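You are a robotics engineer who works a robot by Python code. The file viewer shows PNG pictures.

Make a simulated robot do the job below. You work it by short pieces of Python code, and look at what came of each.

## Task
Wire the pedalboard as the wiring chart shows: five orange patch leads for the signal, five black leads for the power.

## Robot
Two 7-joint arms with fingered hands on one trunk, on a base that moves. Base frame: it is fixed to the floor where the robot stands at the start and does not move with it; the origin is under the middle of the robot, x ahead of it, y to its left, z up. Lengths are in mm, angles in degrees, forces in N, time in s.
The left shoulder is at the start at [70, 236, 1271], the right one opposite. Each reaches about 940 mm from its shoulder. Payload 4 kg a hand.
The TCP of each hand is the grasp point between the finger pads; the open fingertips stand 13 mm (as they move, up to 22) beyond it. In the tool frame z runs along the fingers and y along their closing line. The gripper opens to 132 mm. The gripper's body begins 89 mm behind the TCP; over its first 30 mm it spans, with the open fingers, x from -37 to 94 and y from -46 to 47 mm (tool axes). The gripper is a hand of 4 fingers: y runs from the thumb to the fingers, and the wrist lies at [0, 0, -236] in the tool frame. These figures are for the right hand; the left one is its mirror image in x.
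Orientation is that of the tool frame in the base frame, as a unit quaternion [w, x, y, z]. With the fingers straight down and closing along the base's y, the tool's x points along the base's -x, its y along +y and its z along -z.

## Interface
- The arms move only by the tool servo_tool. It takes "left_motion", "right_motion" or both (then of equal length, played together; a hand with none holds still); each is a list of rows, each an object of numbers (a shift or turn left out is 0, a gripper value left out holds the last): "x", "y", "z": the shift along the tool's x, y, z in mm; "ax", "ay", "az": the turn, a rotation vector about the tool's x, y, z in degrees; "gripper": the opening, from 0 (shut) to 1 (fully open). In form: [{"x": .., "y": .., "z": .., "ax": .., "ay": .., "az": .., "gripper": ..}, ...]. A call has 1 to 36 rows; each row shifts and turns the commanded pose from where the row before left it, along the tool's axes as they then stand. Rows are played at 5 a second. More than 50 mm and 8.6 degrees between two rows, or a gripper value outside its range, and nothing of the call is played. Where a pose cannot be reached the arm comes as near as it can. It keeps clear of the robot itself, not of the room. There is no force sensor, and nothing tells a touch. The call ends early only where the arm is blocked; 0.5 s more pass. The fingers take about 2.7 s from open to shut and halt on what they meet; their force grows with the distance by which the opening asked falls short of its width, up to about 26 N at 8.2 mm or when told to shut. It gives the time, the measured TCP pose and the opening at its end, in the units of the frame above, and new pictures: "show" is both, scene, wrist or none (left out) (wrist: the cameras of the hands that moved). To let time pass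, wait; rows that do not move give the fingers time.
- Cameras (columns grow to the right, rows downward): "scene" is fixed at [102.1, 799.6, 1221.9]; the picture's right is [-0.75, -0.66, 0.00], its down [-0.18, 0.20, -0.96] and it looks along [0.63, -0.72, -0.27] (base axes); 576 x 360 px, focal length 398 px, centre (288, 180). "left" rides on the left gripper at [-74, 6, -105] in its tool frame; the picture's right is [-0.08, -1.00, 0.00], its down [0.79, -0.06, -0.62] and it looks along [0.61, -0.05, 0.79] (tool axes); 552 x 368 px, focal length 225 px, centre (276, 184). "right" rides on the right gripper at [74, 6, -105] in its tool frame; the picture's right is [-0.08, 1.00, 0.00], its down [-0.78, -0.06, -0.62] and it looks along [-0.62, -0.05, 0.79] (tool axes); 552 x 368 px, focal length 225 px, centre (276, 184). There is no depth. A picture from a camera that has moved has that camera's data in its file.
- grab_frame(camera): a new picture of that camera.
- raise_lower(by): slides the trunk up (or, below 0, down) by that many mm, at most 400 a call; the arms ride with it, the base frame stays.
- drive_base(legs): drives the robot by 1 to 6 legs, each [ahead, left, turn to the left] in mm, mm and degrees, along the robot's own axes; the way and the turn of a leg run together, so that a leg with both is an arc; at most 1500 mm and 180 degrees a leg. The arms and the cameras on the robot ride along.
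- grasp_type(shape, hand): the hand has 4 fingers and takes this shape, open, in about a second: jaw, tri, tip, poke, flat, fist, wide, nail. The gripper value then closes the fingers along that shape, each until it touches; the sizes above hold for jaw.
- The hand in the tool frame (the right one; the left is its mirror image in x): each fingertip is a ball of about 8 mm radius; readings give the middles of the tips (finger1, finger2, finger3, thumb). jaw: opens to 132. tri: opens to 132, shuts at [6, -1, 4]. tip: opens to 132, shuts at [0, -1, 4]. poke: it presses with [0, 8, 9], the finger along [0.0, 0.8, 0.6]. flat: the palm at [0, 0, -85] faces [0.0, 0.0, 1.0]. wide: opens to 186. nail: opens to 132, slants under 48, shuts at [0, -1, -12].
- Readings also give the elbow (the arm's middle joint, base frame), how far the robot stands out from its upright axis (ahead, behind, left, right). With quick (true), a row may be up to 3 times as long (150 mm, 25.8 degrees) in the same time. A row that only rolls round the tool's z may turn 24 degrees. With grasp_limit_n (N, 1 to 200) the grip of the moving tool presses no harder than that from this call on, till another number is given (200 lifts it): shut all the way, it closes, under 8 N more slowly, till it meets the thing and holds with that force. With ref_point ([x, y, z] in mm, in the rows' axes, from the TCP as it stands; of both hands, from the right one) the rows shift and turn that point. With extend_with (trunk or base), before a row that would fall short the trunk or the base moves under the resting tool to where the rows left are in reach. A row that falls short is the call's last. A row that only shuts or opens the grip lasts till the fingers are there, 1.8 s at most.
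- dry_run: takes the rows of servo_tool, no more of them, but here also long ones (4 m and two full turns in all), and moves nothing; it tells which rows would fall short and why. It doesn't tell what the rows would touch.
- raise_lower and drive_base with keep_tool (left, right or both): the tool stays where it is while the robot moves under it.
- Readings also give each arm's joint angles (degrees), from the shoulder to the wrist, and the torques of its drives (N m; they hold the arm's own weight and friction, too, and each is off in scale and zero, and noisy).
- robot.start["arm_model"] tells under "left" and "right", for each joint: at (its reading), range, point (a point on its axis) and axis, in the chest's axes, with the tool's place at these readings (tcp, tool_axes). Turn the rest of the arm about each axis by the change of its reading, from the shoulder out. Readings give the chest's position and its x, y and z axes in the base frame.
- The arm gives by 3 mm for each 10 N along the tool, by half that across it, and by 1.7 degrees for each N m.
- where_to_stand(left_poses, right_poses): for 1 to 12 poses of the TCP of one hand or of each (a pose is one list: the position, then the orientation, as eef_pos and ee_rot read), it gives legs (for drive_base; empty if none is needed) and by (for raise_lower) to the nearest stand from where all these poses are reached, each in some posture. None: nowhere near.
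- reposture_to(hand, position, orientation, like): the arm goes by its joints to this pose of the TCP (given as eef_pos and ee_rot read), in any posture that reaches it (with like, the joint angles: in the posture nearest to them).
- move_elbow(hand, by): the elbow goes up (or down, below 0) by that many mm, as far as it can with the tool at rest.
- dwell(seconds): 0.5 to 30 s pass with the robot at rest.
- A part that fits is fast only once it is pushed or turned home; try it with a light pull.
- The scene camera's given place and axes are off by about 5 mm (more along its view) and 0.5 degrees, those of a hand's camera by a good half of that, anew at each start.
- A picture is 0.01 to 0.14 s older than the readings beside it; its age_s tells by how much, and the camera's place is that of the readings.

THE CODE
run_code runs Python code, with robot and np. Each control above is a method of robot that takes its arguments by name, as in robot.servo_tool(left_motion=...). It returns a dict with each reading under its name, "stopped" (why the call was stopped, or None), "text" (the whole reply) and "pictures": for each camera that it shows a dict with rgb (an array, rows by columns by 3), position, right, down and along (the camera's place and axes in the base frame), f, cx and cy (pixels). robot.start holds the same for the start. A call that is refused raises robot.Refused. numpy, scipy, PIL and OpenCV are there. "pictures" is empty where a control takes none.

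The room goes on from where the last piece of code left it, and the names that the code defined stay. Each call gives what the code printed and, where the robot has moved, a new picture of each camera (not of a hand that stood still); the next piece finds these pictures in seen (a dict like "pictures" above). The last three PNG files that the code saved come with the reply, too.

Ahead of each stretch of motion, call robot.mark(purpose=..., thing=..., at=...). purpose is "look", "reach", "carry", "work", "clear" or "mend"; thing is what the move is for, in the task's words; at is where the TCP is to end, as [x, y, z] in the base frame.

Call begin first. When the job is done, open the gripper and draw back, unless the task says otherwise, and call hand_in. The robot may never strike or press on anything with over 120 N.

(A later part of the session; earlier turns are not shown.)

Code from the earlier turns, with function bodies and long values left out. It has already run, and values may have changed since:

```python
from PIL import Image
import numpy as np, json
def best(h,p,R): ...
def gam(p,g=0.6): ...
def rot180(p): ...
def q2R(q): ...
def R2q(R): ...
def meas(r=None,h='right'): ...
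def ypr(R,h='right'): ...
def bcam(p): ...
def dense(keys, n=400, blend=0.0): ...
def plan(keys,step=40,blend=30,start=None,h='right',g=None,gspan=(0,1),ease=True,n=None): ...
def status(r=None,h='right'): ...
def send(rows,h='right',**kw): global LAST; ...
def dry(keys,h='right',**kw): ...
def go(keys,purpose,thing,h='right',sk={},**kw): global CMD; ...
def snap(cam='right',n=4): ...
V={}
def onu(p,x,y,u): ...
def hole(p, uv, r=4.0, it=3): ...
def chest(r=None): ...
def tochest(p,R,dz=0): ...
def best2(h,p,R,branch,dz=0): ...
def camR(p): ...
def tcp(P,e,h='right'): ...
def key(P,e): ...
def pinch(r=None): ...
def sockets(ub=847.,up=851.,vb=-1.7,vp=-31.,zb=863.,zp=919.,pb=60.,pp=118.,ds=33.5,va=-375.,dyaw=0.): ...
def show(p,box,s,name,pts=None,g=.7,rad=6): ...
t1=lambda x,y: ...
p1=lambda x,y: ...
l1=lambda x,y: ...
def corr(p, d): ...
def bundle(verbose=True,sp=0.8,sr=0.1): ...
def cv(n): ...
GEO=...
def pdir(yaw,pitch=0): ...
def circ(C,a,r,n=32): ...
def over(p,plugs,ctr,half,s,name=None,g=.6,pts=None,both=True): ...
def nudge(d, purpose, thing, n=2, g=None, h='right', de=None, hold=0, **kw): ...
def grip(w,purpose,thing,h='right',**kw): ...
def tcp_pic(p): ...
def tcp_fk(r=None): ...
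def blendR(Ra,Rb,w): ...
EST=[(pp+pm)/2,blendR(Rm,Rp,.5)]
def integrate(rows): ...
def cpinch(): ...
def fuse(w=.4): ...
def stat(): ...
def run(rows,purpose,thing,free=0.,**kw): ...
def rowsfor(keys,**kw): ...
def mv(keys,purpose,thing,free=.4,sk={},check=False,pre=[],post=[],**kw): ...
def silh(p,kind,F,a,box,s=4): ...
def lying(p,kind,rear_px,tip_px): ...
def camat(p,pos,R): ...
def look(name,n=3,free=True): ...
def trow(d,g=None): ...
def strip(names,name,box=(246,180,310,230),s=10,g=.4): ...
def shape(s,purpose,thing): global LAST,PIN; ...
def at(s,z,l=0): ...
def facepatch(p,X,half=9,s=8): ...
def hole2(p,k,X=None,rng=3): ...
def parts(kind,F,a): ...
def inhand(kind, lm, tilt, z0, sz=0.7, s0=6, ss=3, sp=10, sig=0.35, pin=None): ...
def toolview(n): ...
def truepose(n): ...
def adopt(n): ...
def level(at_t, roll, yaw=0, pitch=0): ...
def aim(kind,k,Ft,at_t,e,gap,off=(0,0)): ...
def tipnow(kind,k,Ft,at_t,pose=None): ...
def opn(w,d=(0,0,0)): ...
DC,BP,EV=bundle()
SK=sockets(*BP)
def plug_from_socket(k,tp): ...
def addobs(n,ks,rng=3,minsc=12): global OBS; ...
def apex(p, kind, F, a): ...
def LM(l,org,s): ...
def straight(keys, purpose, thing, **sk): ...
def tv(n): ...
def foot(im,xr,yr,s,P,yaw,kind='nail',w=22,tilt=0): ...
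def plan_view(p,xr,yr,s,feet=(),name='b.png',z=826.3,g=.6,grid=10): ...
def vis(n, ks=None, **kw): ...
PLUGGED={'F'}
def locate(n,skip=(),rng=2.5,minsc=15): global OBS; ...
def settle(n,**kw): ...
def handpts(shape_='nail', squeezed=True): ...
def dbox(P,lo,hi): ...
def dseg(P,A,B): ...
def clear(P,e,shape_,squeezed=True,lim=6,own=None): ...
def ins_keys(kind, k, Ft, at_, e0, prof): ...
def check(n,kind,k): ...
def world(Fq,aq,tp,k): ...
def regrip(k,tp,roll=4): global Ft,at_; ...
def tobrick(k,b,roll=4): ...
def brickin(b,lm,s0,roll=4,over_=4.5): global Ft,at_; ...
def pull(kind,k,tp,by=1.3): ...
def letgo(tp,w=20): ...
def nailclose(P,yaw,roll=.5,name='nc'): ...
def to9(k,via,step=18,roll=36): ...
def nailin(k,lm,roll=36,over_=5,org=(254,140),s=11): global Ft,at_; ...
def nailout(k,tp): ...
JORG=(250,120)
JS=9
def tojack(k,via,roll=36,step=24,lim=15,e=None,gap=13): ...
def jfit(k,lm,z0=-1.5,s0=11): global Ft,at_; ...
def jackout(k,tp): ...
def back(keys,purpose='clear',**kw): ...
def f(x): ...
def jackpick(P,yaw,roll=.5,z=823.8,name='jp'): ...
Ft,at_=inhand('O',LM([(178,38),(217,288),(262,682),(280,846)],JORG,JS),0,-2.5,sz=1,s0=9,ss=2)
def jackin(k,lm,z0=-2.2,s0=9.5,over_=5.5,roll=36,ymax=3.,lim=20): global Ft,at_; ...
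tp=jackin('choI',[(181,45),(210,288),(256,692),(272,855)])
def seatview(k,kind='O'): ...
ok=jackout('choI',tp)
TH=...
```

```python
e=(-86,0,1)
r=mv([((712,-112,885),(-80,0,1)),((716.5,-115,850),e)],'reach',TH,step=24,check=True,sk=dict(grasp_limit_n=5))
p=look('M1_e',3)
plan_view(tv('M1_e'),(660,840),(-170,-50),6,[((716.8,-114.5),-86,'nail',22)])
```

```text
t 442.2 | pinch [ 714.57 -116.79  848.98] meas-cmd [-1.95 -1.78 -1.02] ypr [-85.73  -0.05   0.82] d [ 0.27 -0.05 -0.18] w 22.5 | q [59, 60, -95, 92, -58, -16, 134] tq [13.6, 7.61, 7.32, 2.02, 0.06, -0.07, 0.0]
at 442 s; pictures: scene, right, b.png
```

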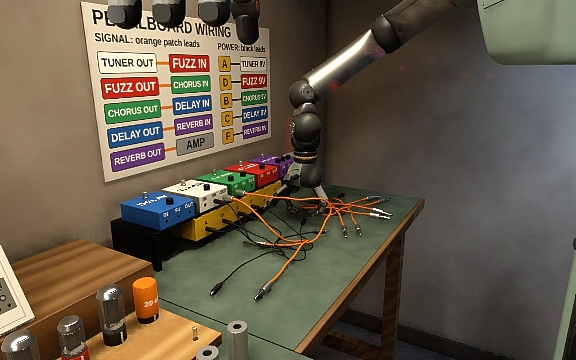

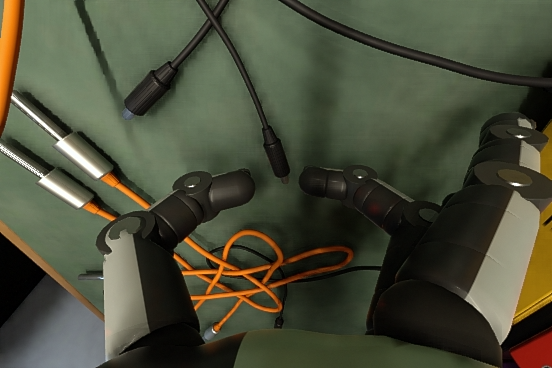

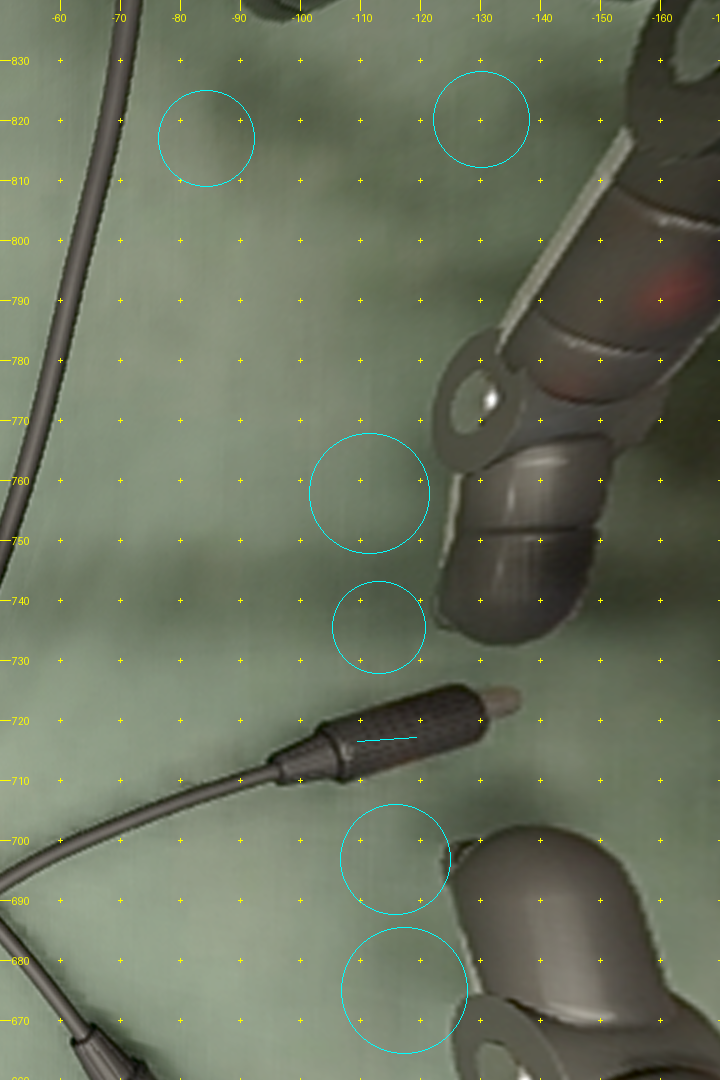

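```python
e=(-84,0,.5)
r=straight([((716.5,-112.5,837),e),((716.5,-112,828.5),e)],'reach',TH,grasp_limit_n=5)
ok=nailclose((716.5,-112),-84,roll=.5)
if ok:to9('cho9',[((735,-105,900),(-55,0,10)),((765,-62,930),(-15,-1,29))],step=22)
```

```text
t 443.0 | pinch [ 716.96 -111.48  828.89] meas-cmd [0.48 0.53 0.39] ypr [-84.17  -0.07   0.66] d [-0.17 -0.07  0.16] w 22.5 | q [57, 58, -95, 89, -55, -16, 132] tq [13.66, 7.19, 6.88, 1.79, -0.1, 0.08, 0.01]
t 443.4 | pinch [ 716.62 -111.72  825.49] meas-cmd [0.13 0.3  0.69] ypr [-84.17  -0.16   0.6 ] d [-0.17 -0.16  0.1 ] w 22.5 | q [57, 58, -95, 88, -55, -16, 131] tq [14.12, 7.4, 7.3, 1.72, 0.07, -0.07, 0.08]
t 444.9 | pinch [ 716.34 -111.45  826.89] meas-cmd [-0.13  0.55  2.09] ypr [-84.17   0.03   0.73] d [-0.17  0.03  0.23] w 5.5 | q [57, 58, -95, 88, -55, -16, 132] tq [13.82, 7.4, 6.52, 2.02, 0.05, 0.11, 0.12]
t 446.2 | pinch [ 714.66 -112.77  855.39] meas-cmd [-1.8  -0.75  0.59] ypr [-84.17  -0.13   0.76] d [-0.17 -0.13  0.26] w 3.7 | q [61, 60, -96, 93, -58, -16, 134] tq [14.33, 6.61, 7.31, 1.66, -0.08, 0.1, 0.0]
[[22.6, 82.4, 2.3], [0.2, 7.9, -11.1], [-23.9, 83.7, 1.0], [0.4, -14.0, -13.1]]
t 451.6 | pinch [807.59 -31.45 923.63] meas-cmd [-0.01  1.37  2.25] ypr [ 0.03 -3.2  35.77] d [ 0.03 -0.2  -0.23] w 1.4 | q [67, 60, -98, 75, -40, 27, 39] tq [16.11, 5.98, 8.01, 0.67, 0.62, 0.66, 0.09]
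[[22.6, 78.2, 3.8], [-0.1, 8.2, -10.4], [-22.6, 78.4, 2.7], [0.4, -12.6, -12.0]]
sockets ['E', 'tunI', 'cho9', 'choO'] worst px 0.23 | true-cmd [0.26 0.67 0.02]
at 452 s; pictures: scene, right, a.png
```

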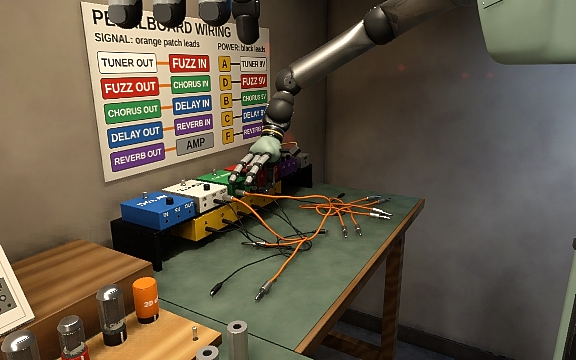

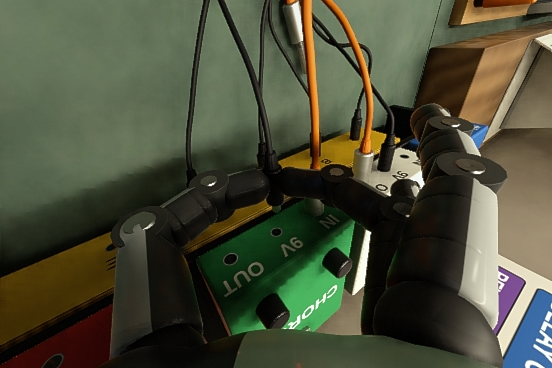

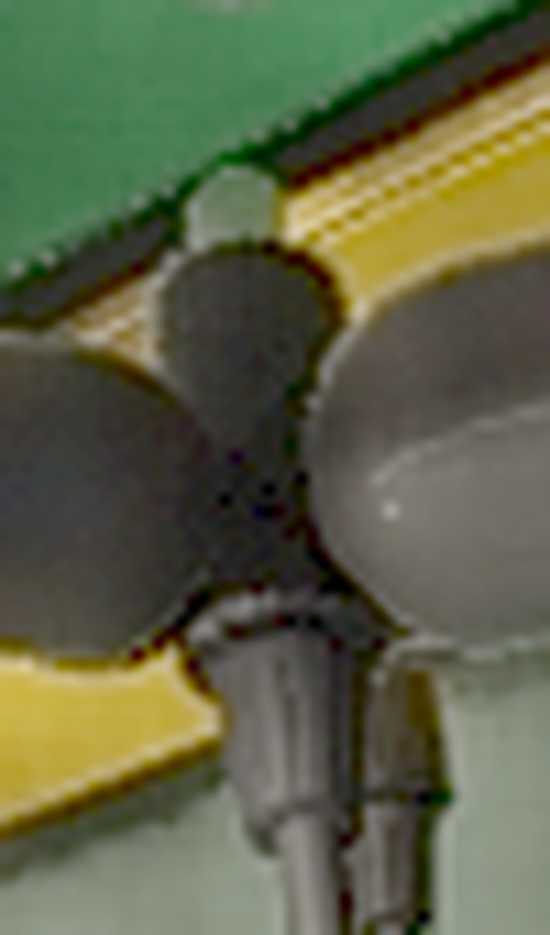

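```python
tp=nailin('cho9',[(233,163),(248,243),(282,628),(303,808)],over_=5.5)
```

```text
s,side,drop,pitch,yaw [ 8.21 -0.36  0.73  0.64  0.15] sd [0.52 0.11 0.67 0.71 0.35] res [ 0.2  0.4 -0.3 -0.5  0.2  0.1 -0.1  0.1]
(np.float64(-0.1825812834096771), np.float64(-0.7469251685137973), 36)
clear: {'thumb/fuz': 2.6, 'thumb/cho': 4.1, 'wingF/tun': 4.9, 'finger/cho': 5.9}
t 453.9 | pinch [833.09 -33.64 919.84] meas-cmd [-5.46 -0.68 -2.34] ypr [ 0.05 -0.53 35.86] d [ 0.23  0.22 -0.14] w 0.9 | q [67, 57, -98, 70, -39, 27, 38] tq [21.53, 7.74, 11.58, -2.86, 3.41, -1.2, 0.06]
sockets ['E', 'dly9', 'dlyO', 'fuz9'] worst px 0.2 | true-cmd [-4.71 -0.45 -2.36]
tip-socket [ 9.79 -0.39 -2.3 ]
at 454 s; pictures: scene, right, a.png
```

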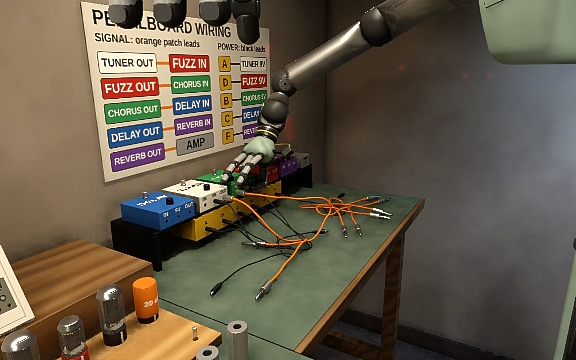

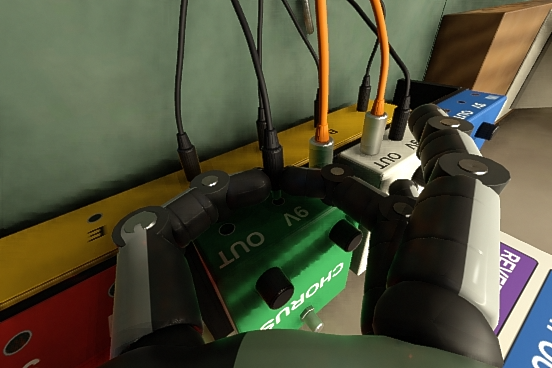

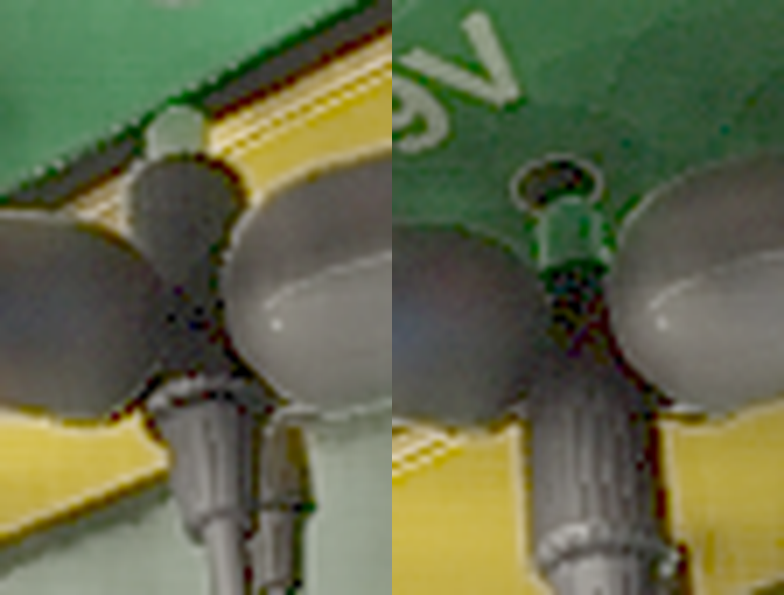

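```python
r=mv([((812,-33,922),(0,-1,36)),((770,-62,925),(-18,0,27)),((735,-105,885),(-58,0,8)),((719,-120,845),(-80,0,1))],'mend',TH,step=24,check=True,sk=dict(grasp_limit_n=8))
print(r['right_fingertips'])
p=look('M1_f',3);show(p,(230,120,330,260),6,'a.png',g=.45)
```

```text
t 459.1 | pinch [ 719.04 -117.57  845.27] meas-cmd [0.12 2.42 0.28] ypr [-79.81   0.2    1.53] d [0.19 0.2  0.53] w 1.1 | q [60, 60, -97, 92, -56, -16, 128] tq [12.17, 9.53, 5.54, -0.43, -1.06, -0.41, 0.34]
[[22.3, 82.3, 1.4], [-0.9, 8.0, -9.8], [-22.5, 77.2, 3.3], [-0.3, -12.8, -12.0]]
at 459 s; pictures: scene, right, a.png
```

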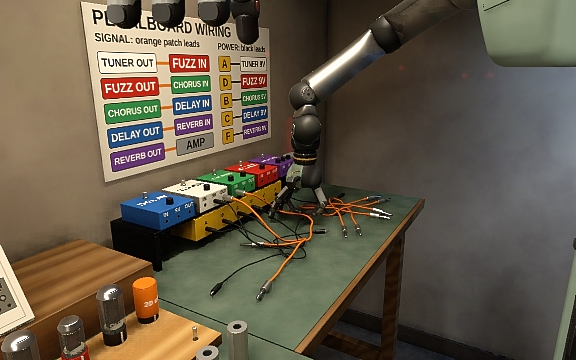

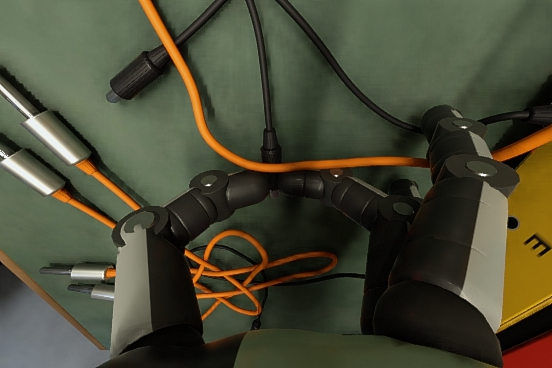

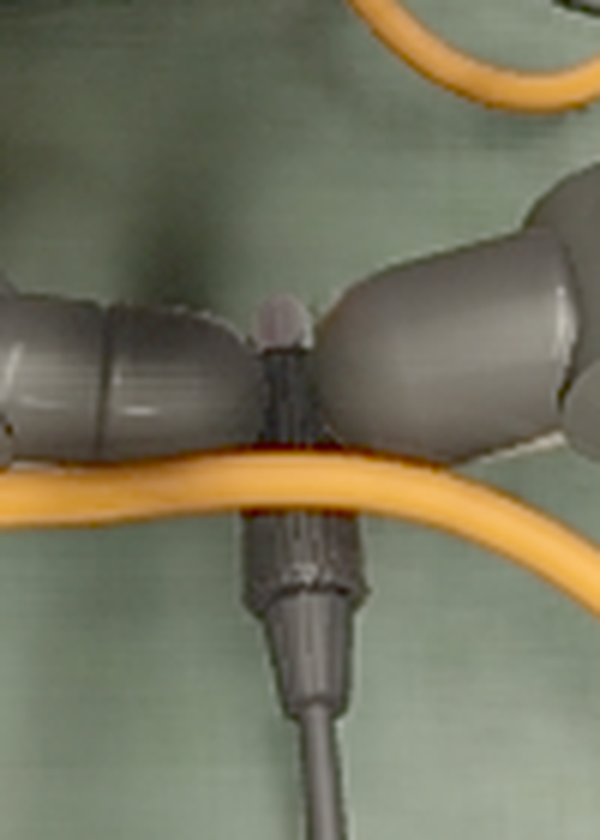

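```python
e=(-86,0,2)
r=straight([((720,-113,838),(-83,0,2)),((720.5,-110,829),(-85,0,2)),((720.5,-110,826.5),e)],'mend',TH,grasp_limit_n=5)
r=run([dict(gripper=17/132),dict(x=0.)],'mend',TH,grasp_limit_n=5)
r=straight([((720,-100.5,827.2),e)],'mend',TH,grasp_limit_n=5)
p=look('M1_g',3,free=False)
plan_view(tv('M1_g'),(660,840),(-150,-30),6,[((720,-100.5),-86,'nail',17)])
```

```text
t 460.2 | pinch [ 721.44 -107.92  830.72] meas-cmd [1.14 2.09 4.26] ypr [-85.79   0.06   3.51] d [0.21 0.06 1.51] w 1.1 | q [58, 59, -96, 91, -53, -19, 134] tq [9.95, 10.02, 3.82, -1.04, -0.52, -0.57, 0.36]
t 461.8 | pinch [ 720.11 -111.56  825.46] meas-cmd [-0.39 -1.58 -1.04] ypr [-86.04   0.18   2.02] d [-0.04  0.18  0.02] w 17.8 | q [58, 58, -96, 89, -54, -18, 134] tq [14.89, 8.31, 7.23, 0.71, 0.18, -0.5, 0.27]
t 462.5 | pinch [ 721.57 -103.39  825.76] meas-cmd [ 1.6  -2.92 -1.44] ypr [-86.2    0.2    2.18] d [-0.2   0.2   0.18] w 16.3 | q [58, 57, -96, 89, -55, -18, 134] tq [14.99, 6.64, 7.73, 1.65, 0.5, 0.0, 0.09]
at 463 s; pictures: scene, right, b.png
```

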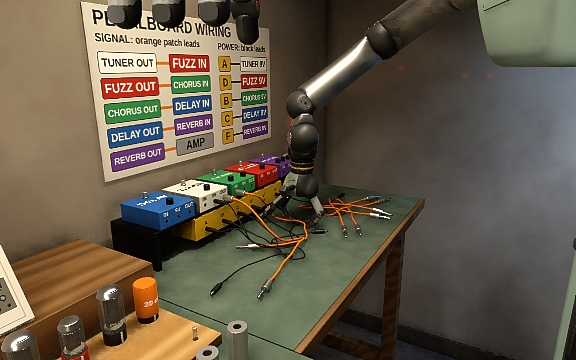

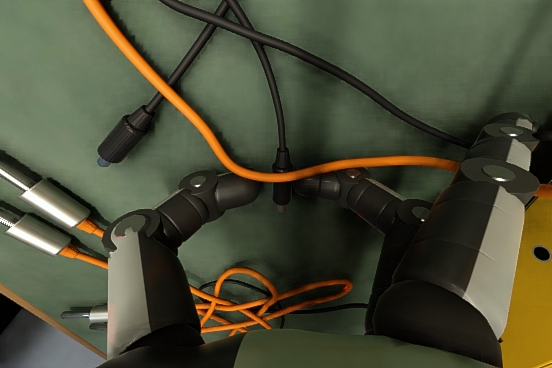

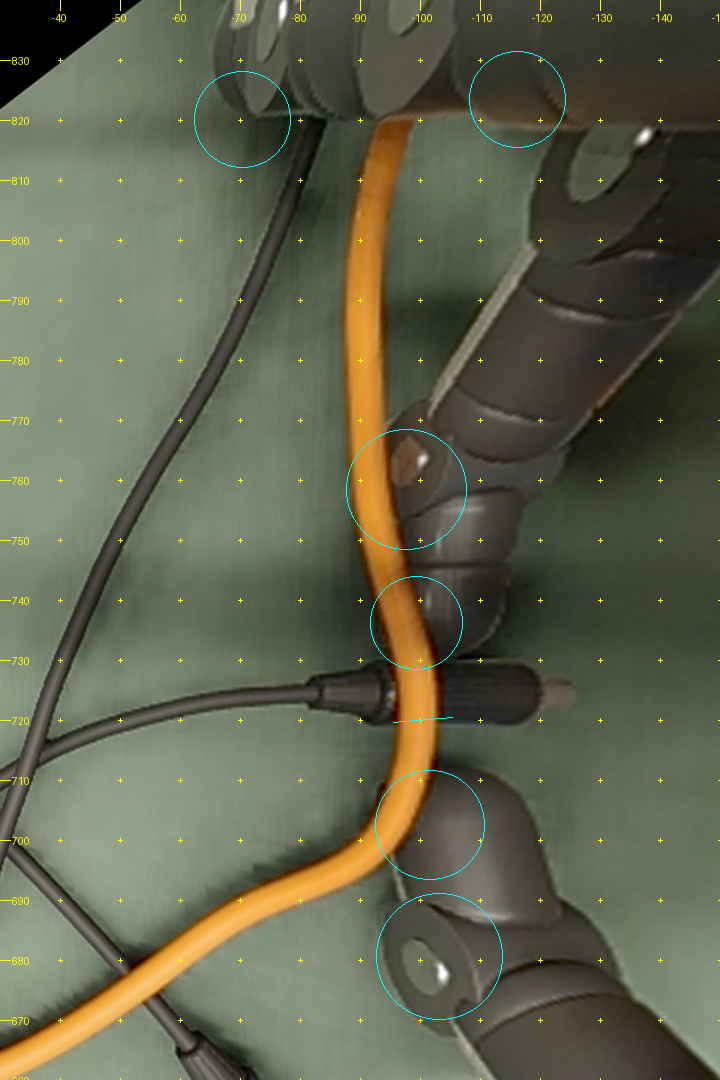

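```python
r=straight([((723.5,-101.5,824.3),(-87,0,.5))],'mend',TH,grasp_limit_n=5)
r=run([dict(gripper=0.),dict(x=0.)],'mend',TH,grasp_limit_n=5)
r=run([trow([0,0,6]),trow([0,0,8]),trow([1,1,8]),trow([2,2,8])],'carry',TH,free=.4)
print(r['right_fingertips'])
p=look('M1_h',3);show(p,(230,120,330,260),6,'a.png',g=.45)
```

```text
t 463.3 | pinch [ 723.55 -102.67  824.79] meas-cmd [ 0.06 -1.21  0.49] ypr [-86.94   0.31   0.53] d [0.06 0.31 0.03] w 16.4 | q [58, 56, -95, 87, -56, -16, 135] tq [15.33, 6.89, 7.25, 0.0, 0.7, -0.69, 0.21]
t 464.3 | pinch [ 724.32 -102.81  824.39] meas-cmd [ 0.85 -1.36  0.09] ypr [-87.19   0.33   0.69] d [-0.19  0.33  0.19] w 7.8 | q [58, 56, -95, 86, -56, -16, 135] tq [13.33, 6.87, 6.04, 1.27, -0.15, 0.07, 0.07]
t 465.7 | pinch [ 726.66 -101.68  852.3 ] meas-cmd [ 0.11 -3.17 -2.01] ypr [-87.19  -0.14   0.18] d [-0.19 -0.14 -0.32] w 6.1 | q [60, 58, -93, 90, -60, -15, 137] tq [15.99, 5.7, 8.43, 1.72, 0.28, 0.12, 0.01]
[[22.5, 87.2, 0.1], [0.4, 9.1, -11.2], [-23.1, 85.4, 0.7], [0.4, -14.1, -13.1]]
at 466 s; pictures: scene, right, a.png
```

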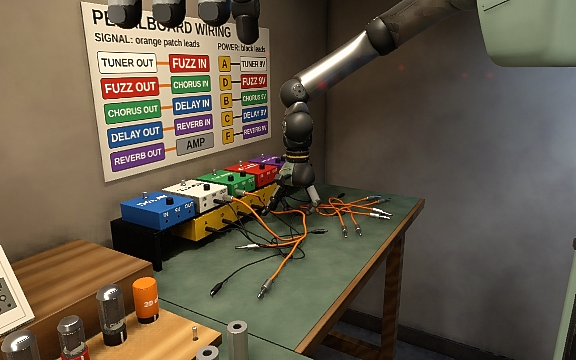

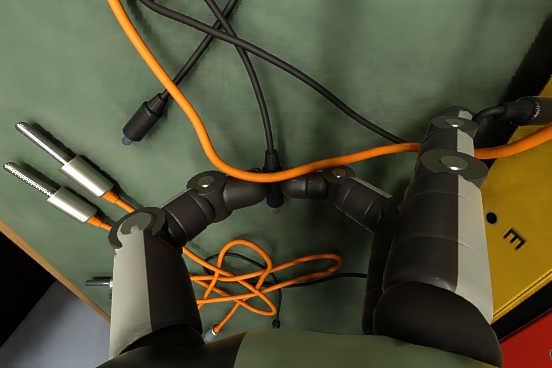

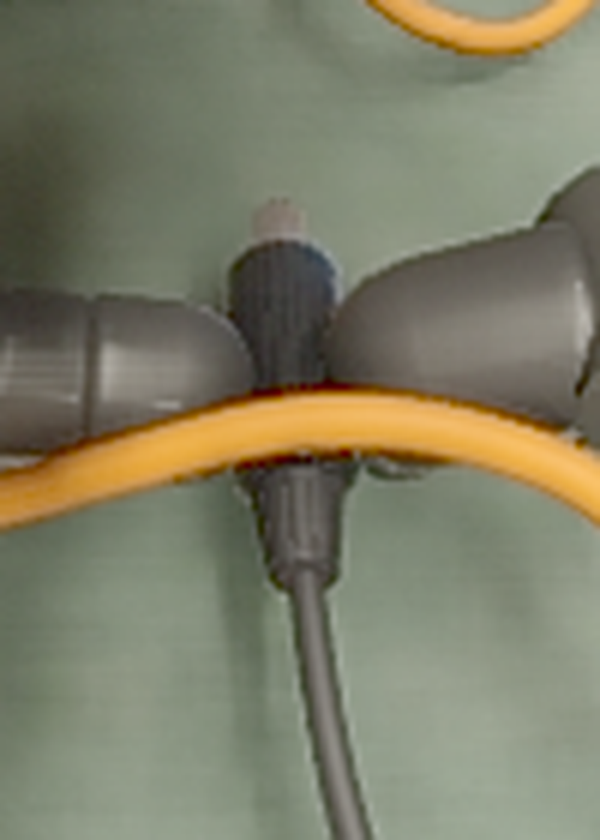

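```python
r=mv([((728,-108,900),(-86,0,5)),((730,-116,948),(-80,0,14))],'carry',TH,step=20,check=True,sk=dict(grasp_limit_n=8))
print(r['right_fingertips'])
```

```text
t 467.8 | pinch [ 731.17 -115.86  947.83] meas-cmd [ 1.16  0.14 -0.17] ypr [-79.81   0.11  13.86] d [ 0.19  0.11 -0.14] w 5.2 | q [65, 72, -91, 112, -58, -26, 134] tq [12.05, 7.96, 8.37, 1.58, 0.41, -0.55, 0.14]
[[22.9, 81.5, 2.6], [0.4, 9.1, -11.2], [-22.4, 77.8, 4.1], [0.4, -14.1, -13.1]]
at 468 s; pictures: scene, right
```

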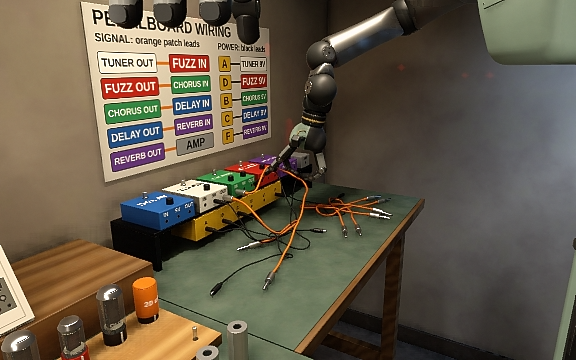

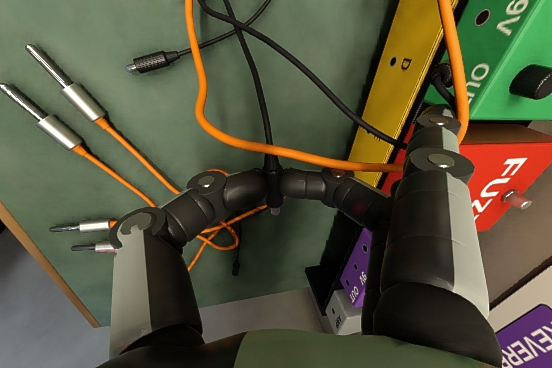

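```python
r=mv([((748,-85,938),(-45,0,22)),((775,-48,927),(-10,-1,33)),((790,-34,922.5),(0,-2,36))],'carry',TH,step=22,check=True,sk=dict(grasp_limit_n=15))
print(r['right_fingertips'])
s=robot.grab_frame(camera='scene');s=s['pictures']['scene'] if 'pictures' in s else s
Image.fromarray(gam(s,.6)['rgb']).crop((200,130,350,270)).resize((1050,980),Image.LANCZOS).save('b.png')
```

```text
t 473.2 | pinch [791.34 -33.98 919.01] meas-cmd [ 1.36  0.04 -3.48] ypr [-0.64 -2.3  36.13] d [-0.64 -0.3   0.13] w 3.9 | q [66, 63, -99, 81, -37, 23, 41] tq [15.51, 4.54, 8.74, 2.73, 0.79, 1.75, -0.07]
[[22.9, 83.9, 2.0], [-0.1, 8.2, -10.8], [-22.4, 77.8, 4.1], [0.1, -13.2, -12.9]]
at 473 s; pictures: scene, right, b.png
```

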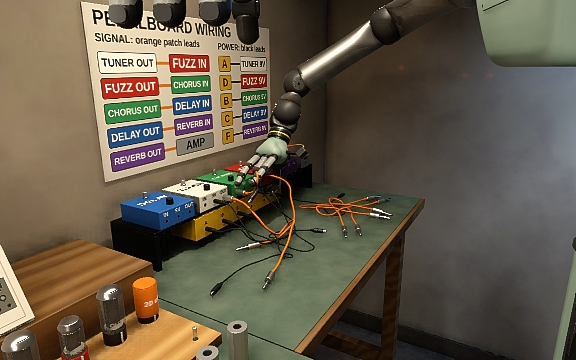

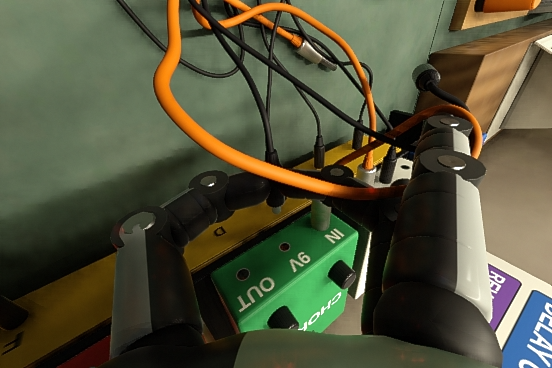

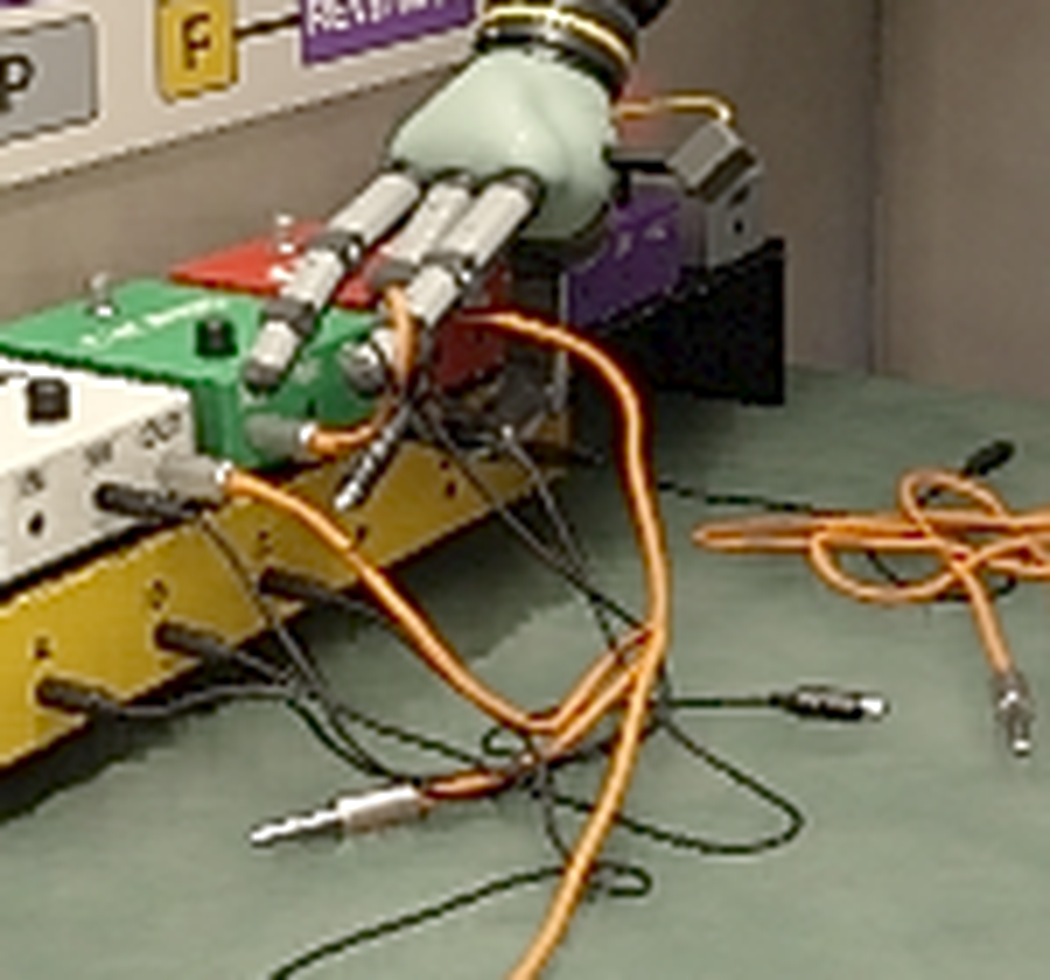

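```python
PLUGGED.discard('D')
r=mv([(SK['cho9']+[-38,0,0],(0,-2,36))],'carry',TH,step=10,check=True,sk=dict(grasp_limit_n=18))
print(r['right_fingertips'])
p=look('cho9_s',4,free=False);tp=locate('cho9_s')
show(p,(254,140,304,225),11,'a.png',g=.4)
```

```text
t 474.8 | pinch [810.93 -32.28 922.51] meas-cmd [0.37 0.58 1.16] ypr [-0.06 -1.99 36.11] d [-0.06  0.01  0.11] w 3.0 | q [67, 60, -99, 76, -38, 26, 40] tq [16.18, 5.29, 8.74, 0.44, 0.95, 0.81, 0.17]
[[23.2, 87.1, 0.3], [-0.1, 8.2, -10.8], [-22.4, 77.8, 4.1], [0.1, -13.2, -12.9]]
sockets ['E', 'tunI', 'cho9', 'choO'] worst px 0.12 | true-cmd [-0.42 -0.06 -0.44]
at 475 s; pictures: scene, right, a.png
```

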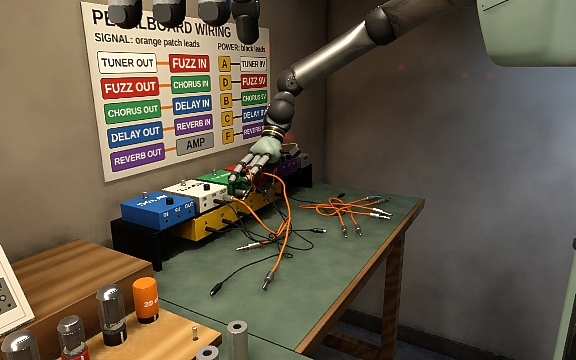

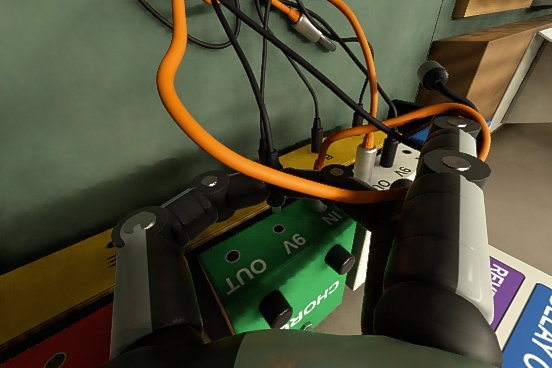

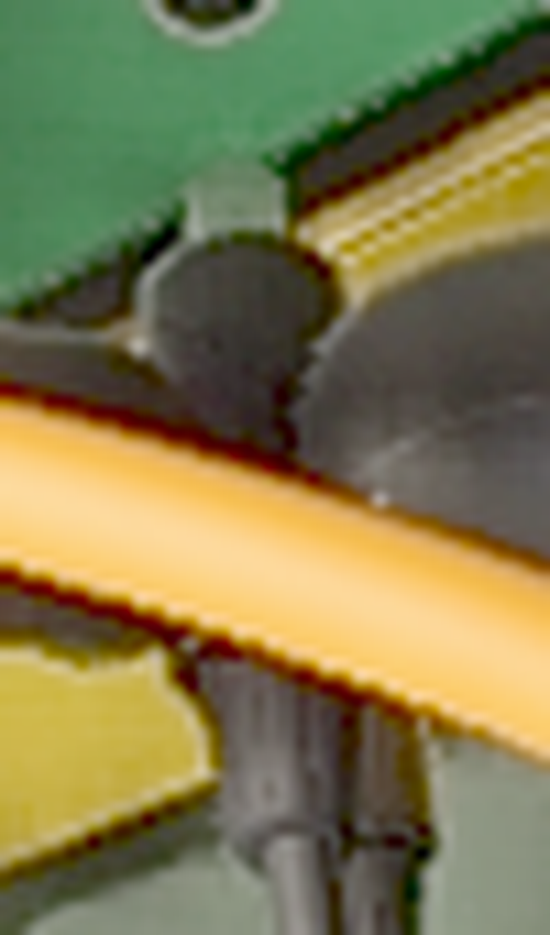

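```python
def nail1(k,lm,roll=36,org=(254,140),s=11,z0=.7,off=(0,0)):
    global Ft,at_,E9
    Ft,at_=inhand('K',LM(lm,org,s),0,z0,s0=8)
    E9=level(at_,roll);print(E9)
    keys=[(aim('K',k,Ft,at_,E9,g,off),E9) for g in (8,4,1.5,-.5,-2.8)]
    r=straight(keys,'work',TH)
    tp=check(k+'_mid','K',k)
    strip([k+'_s',k+'_mid'],'a.png',box=(254,140,304,200),s=11,g=.4);return tp
def nail2(k,over_=5.5):
    dy=min(0,2.0-E9[0]);dt=dy*.36
    keys=ins_keys('K',k,Ft,at_,E9,[(-5.5,dy*.7,dt*.6,0),(-8,dy,dt,0),(-11,dy,dt,0),(-9-over_,dy,dt,0),(-9-over_,dy,dt,0)])
    r=straight(keys,'work',TH,grasp_limit_n=20)
    tp=check(k+'_in','K',k)
    strip([k+'_s',k+'_in'],'a.png',box=(250,140,306,225),s=7,g=.35);return tp
EST[0]=tp[0].copy();EST[1]=tp[1].copy()
tp=nail1('cho9',[(235,155),(243,232),None,(288,830)])
```

```text
s,side,drop,pitch,yaw [ 8.58  0.01  0.63  4.03 -0.74] sd [0.46 0.12 0.68 0.82 0.37] res [ 0.  -0.1 -0.   0.1  0.  -0. ]
(np.float64(0.9185612321326443), np.float64(-3.4945528596932993), 36)
t 476.1 | pinch [827.08 -34.32 922.62] meas-cmd [-0.11 -1.1   0.75] ypr [ 0.72 -3.33 35.94] d [-0.2   0.16 -0.06] w 2.9 | q [69, 57, -100, 69, -42, 30, 37] tq [18.44, 5.49, 8.8, -0.57, 1.22, 0.51, 0.04]
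sockets ['E', 'tunI', 'choO', 'fuz9'] worst px 0.28 | true-cmd [-0.38 -0.8   1.01]
tip-socket [ 2.39 -0.88  1.07]
at 476 s; pictures: scene, right, a.png
```

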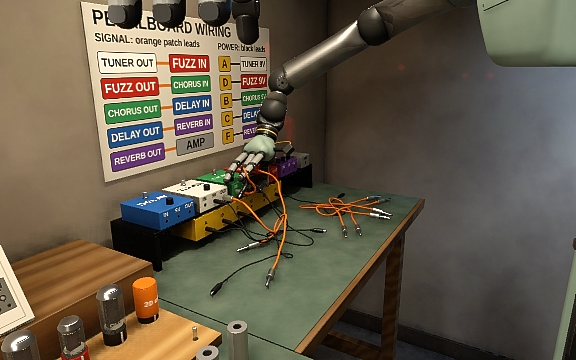

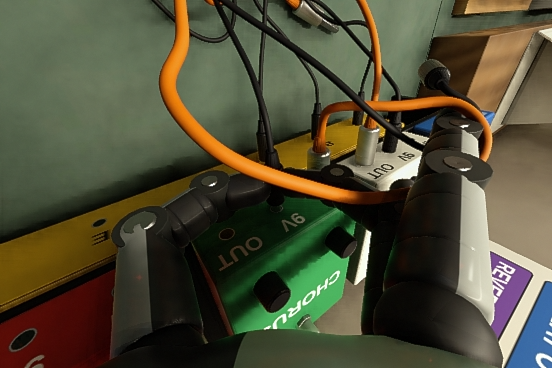

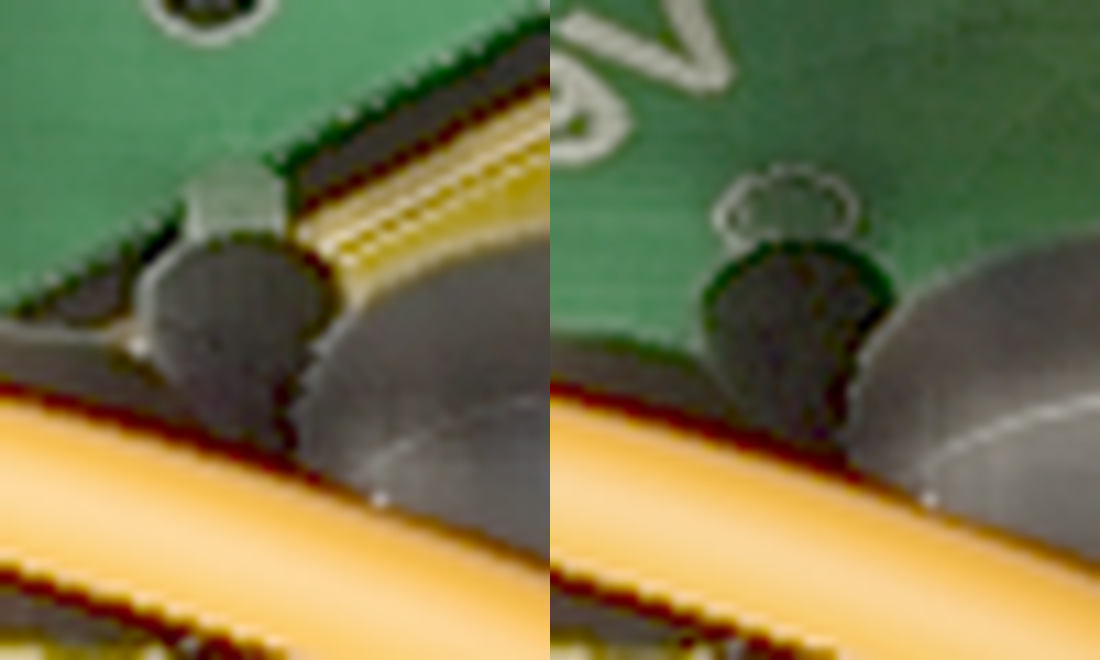

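```python
EST[0]=EST[0]+np.array([0,.5,-.6])
tp=nail2('cho9')
```

```text
t 477.5 | pinch [833.93 -33.69 922.94] meas-cmd [-4.96 -0.5   1.05] ypr [ 0.53 -3.53 35.7 ] d [-0.39 -0.04 -0.3 ] w 2.9 | q [69, 55, -100, 66, -42, 32, 36] tq [21.6, 6.79, 11.17, -2.63, 3.2, -0.64, -0.05]
sockets ['D', 'E', 'tunI', 'fuz9'] worst px 0.35 | true-cmd [-4.52 -0.34  0.63]
tip-socket [ 9.94 -0.49  0.64]
at 478 s; pictures: scene, right, a.png
```

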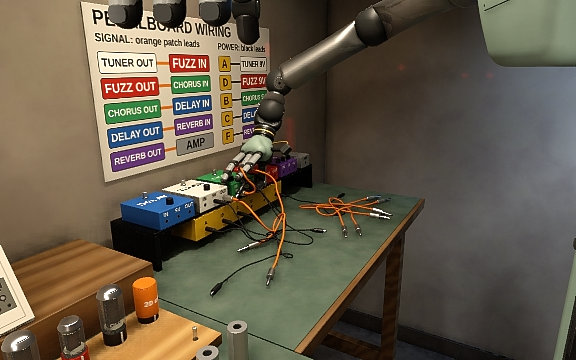

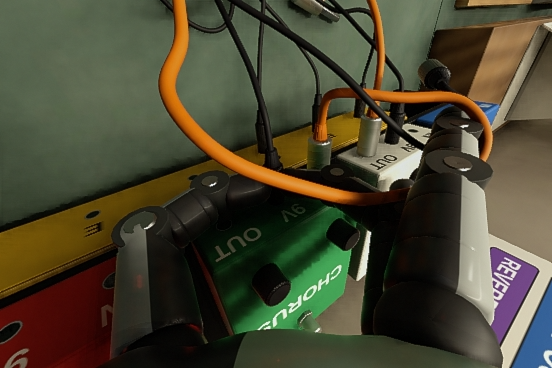

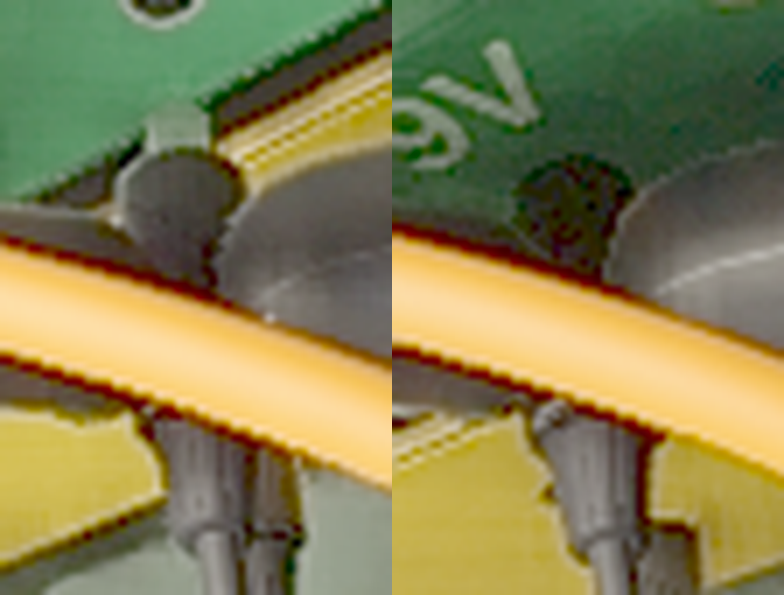

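```python
ok=nailout('cho9',tp)
r=robot.dwell(seconds=1.0);print(r['right_fingertips'])
p=look('cho9_open',3,free=False)
Image.fromarray(gam(p,.55)['rgb']).crop((0,100,400,368)).resize((1200,804),Image.LANCZOS).save('c.png')
s=robot.grab_frame(camera='scene');s=s['pictures']['scene'] if 'pictures' in s else s
Image.fromarray(gam(s,.6)['rgb']).crop((200,130,350,270)).resize((1050,980),Image.LANCZOS).save('b.png')
```

```text
t 478.4 | pinch [833.38 -33.91 923.22] meas-cmd [ 0.31 -0.46  0.91] ypr [ 0.72 -3.33 35.94] d [-0.2   0.16 -0.06] w 2.8 | q [69, 56, -100, 67, -42, 31, 36] tq [19.54, 6.03, 8.57, -1.0, 1.09, 0.67, -0.04]
sockets ['D', 'E', 'tunI', 'fuz9'] worst px 0.35 | true-cmd [ 0.81 -0.25  0.44]
tip-socket [ 9.45 -0.57  0.92]
t 480.1 | pinch [833.62 -35.36 922.64] meas-cmd [-0.19 -1.71 -0.09] ypr [ 0.97 -3.27 35.69] d [ 0.05  0.22 -0.31] w 20.8 | q [69, 56, -100, 67, -42, 31, 36] tq [19.05, 5.82, 9.97, 0.03, 1.61, 1.03, 0.05]
[[23.7, 106.5, -17.3], [0.4, 17.4, -10.7], [-22.8, 94.9, -5.9], [0.4, -18.8, -11.9]]
at 481 s; pictures: scene, right, a.png, c.png, b.png
```

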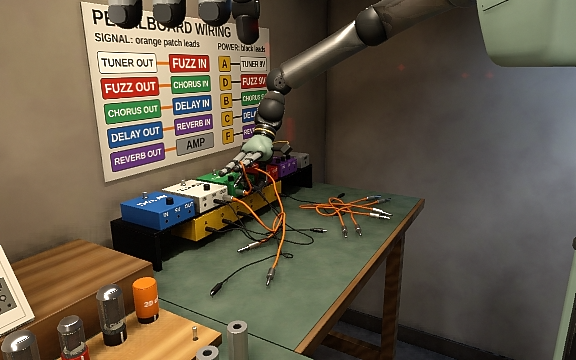

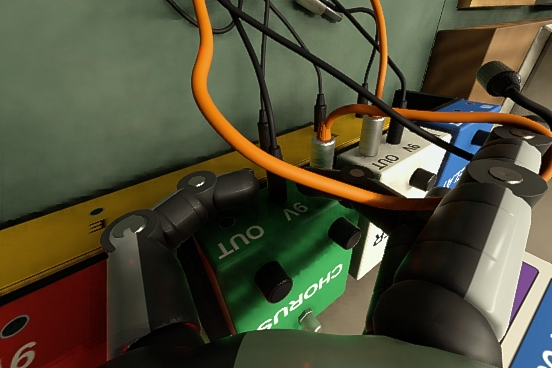

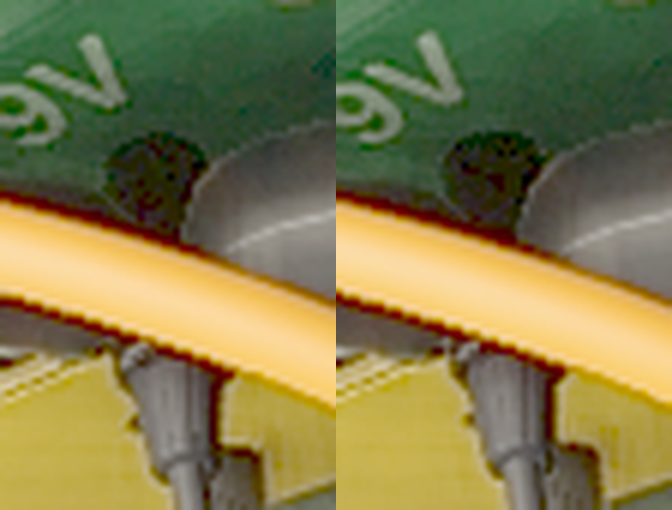

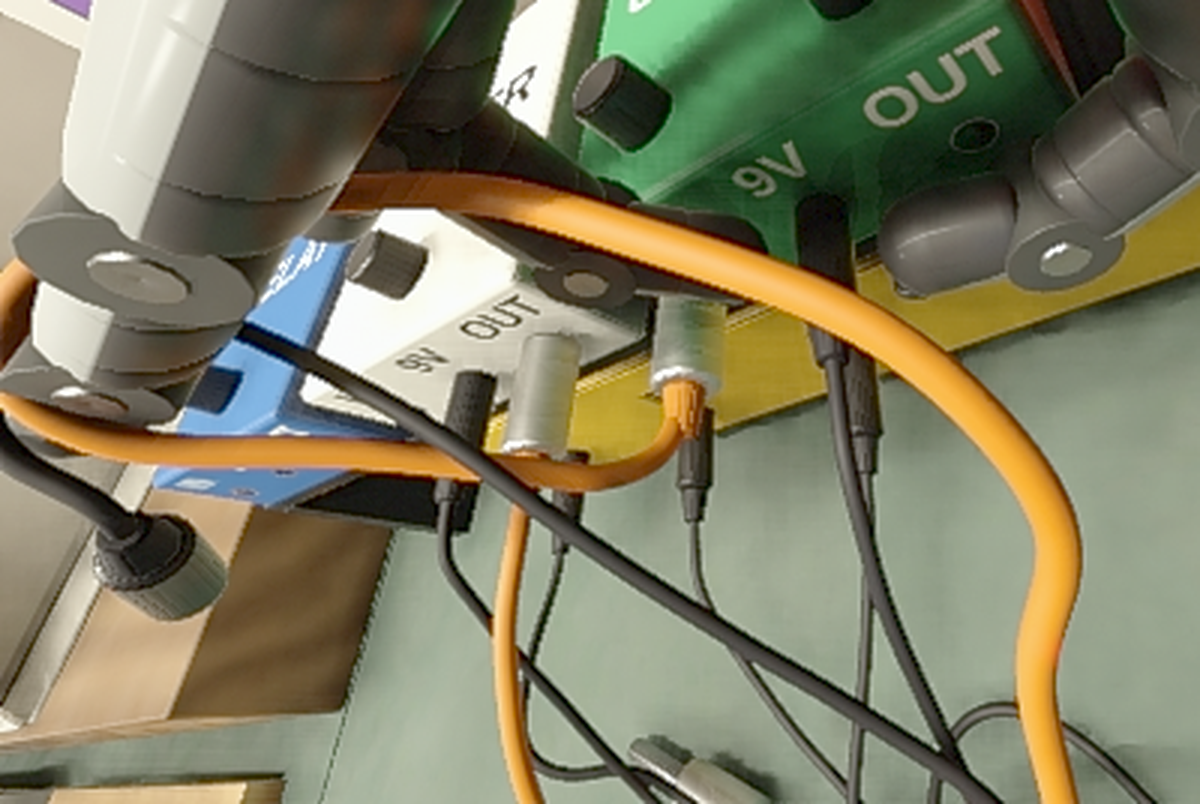

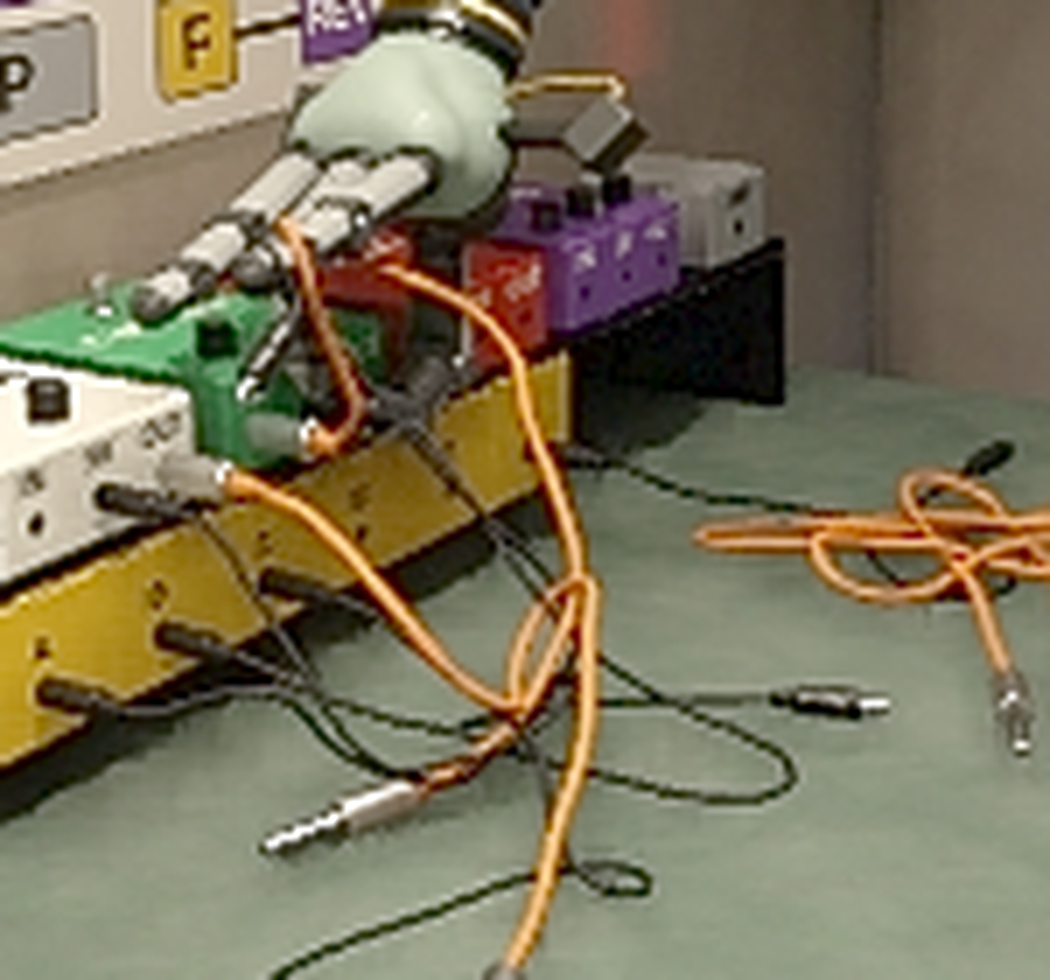

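```python
P0=cpinch();up=-EST[1][:,2]
r=mv([(P0+17*up+[-2,-2,0],(1,-3,35)),(P0+[-3,-45,22],(0,-2,27)),(P0+[-4,-72,27],(0,-1,19))],'mend',TH,step=12,check=True)
print(r['right_fingertips'])
s=robot.grab_frame(camera='scene');s=s['pictures']['scene'] if 'pictures' in s else s
Image.fromarray(gam(s,.6)['rgb']).crop((200,130,350,270)).resize((1050,980),Image.LANCZOS).save('b.png')
```

```text
t 483.9 | pinch [ 831.07 -105.51  948.9 ] meas-cmd [ 1.28  0.06 -0.85] ypr [ 0.05 -0.68 18.1 ] d [ 0.05  0.32 -0.9 ] w 19.6 | q [80, 61, -106, 77, -54, 15, 39] tq [17.48, 4.37, 9.83, -0.24, 0.66, 0.86, 0.02]
[[23.7, 108.8, -19.0], [0.4, 17.4, -10.7], [-23.1, 96.5, -5.9], [-0.2, -20.1, -12.6]]
at 484 s; pictures: scene, right, b.png
```

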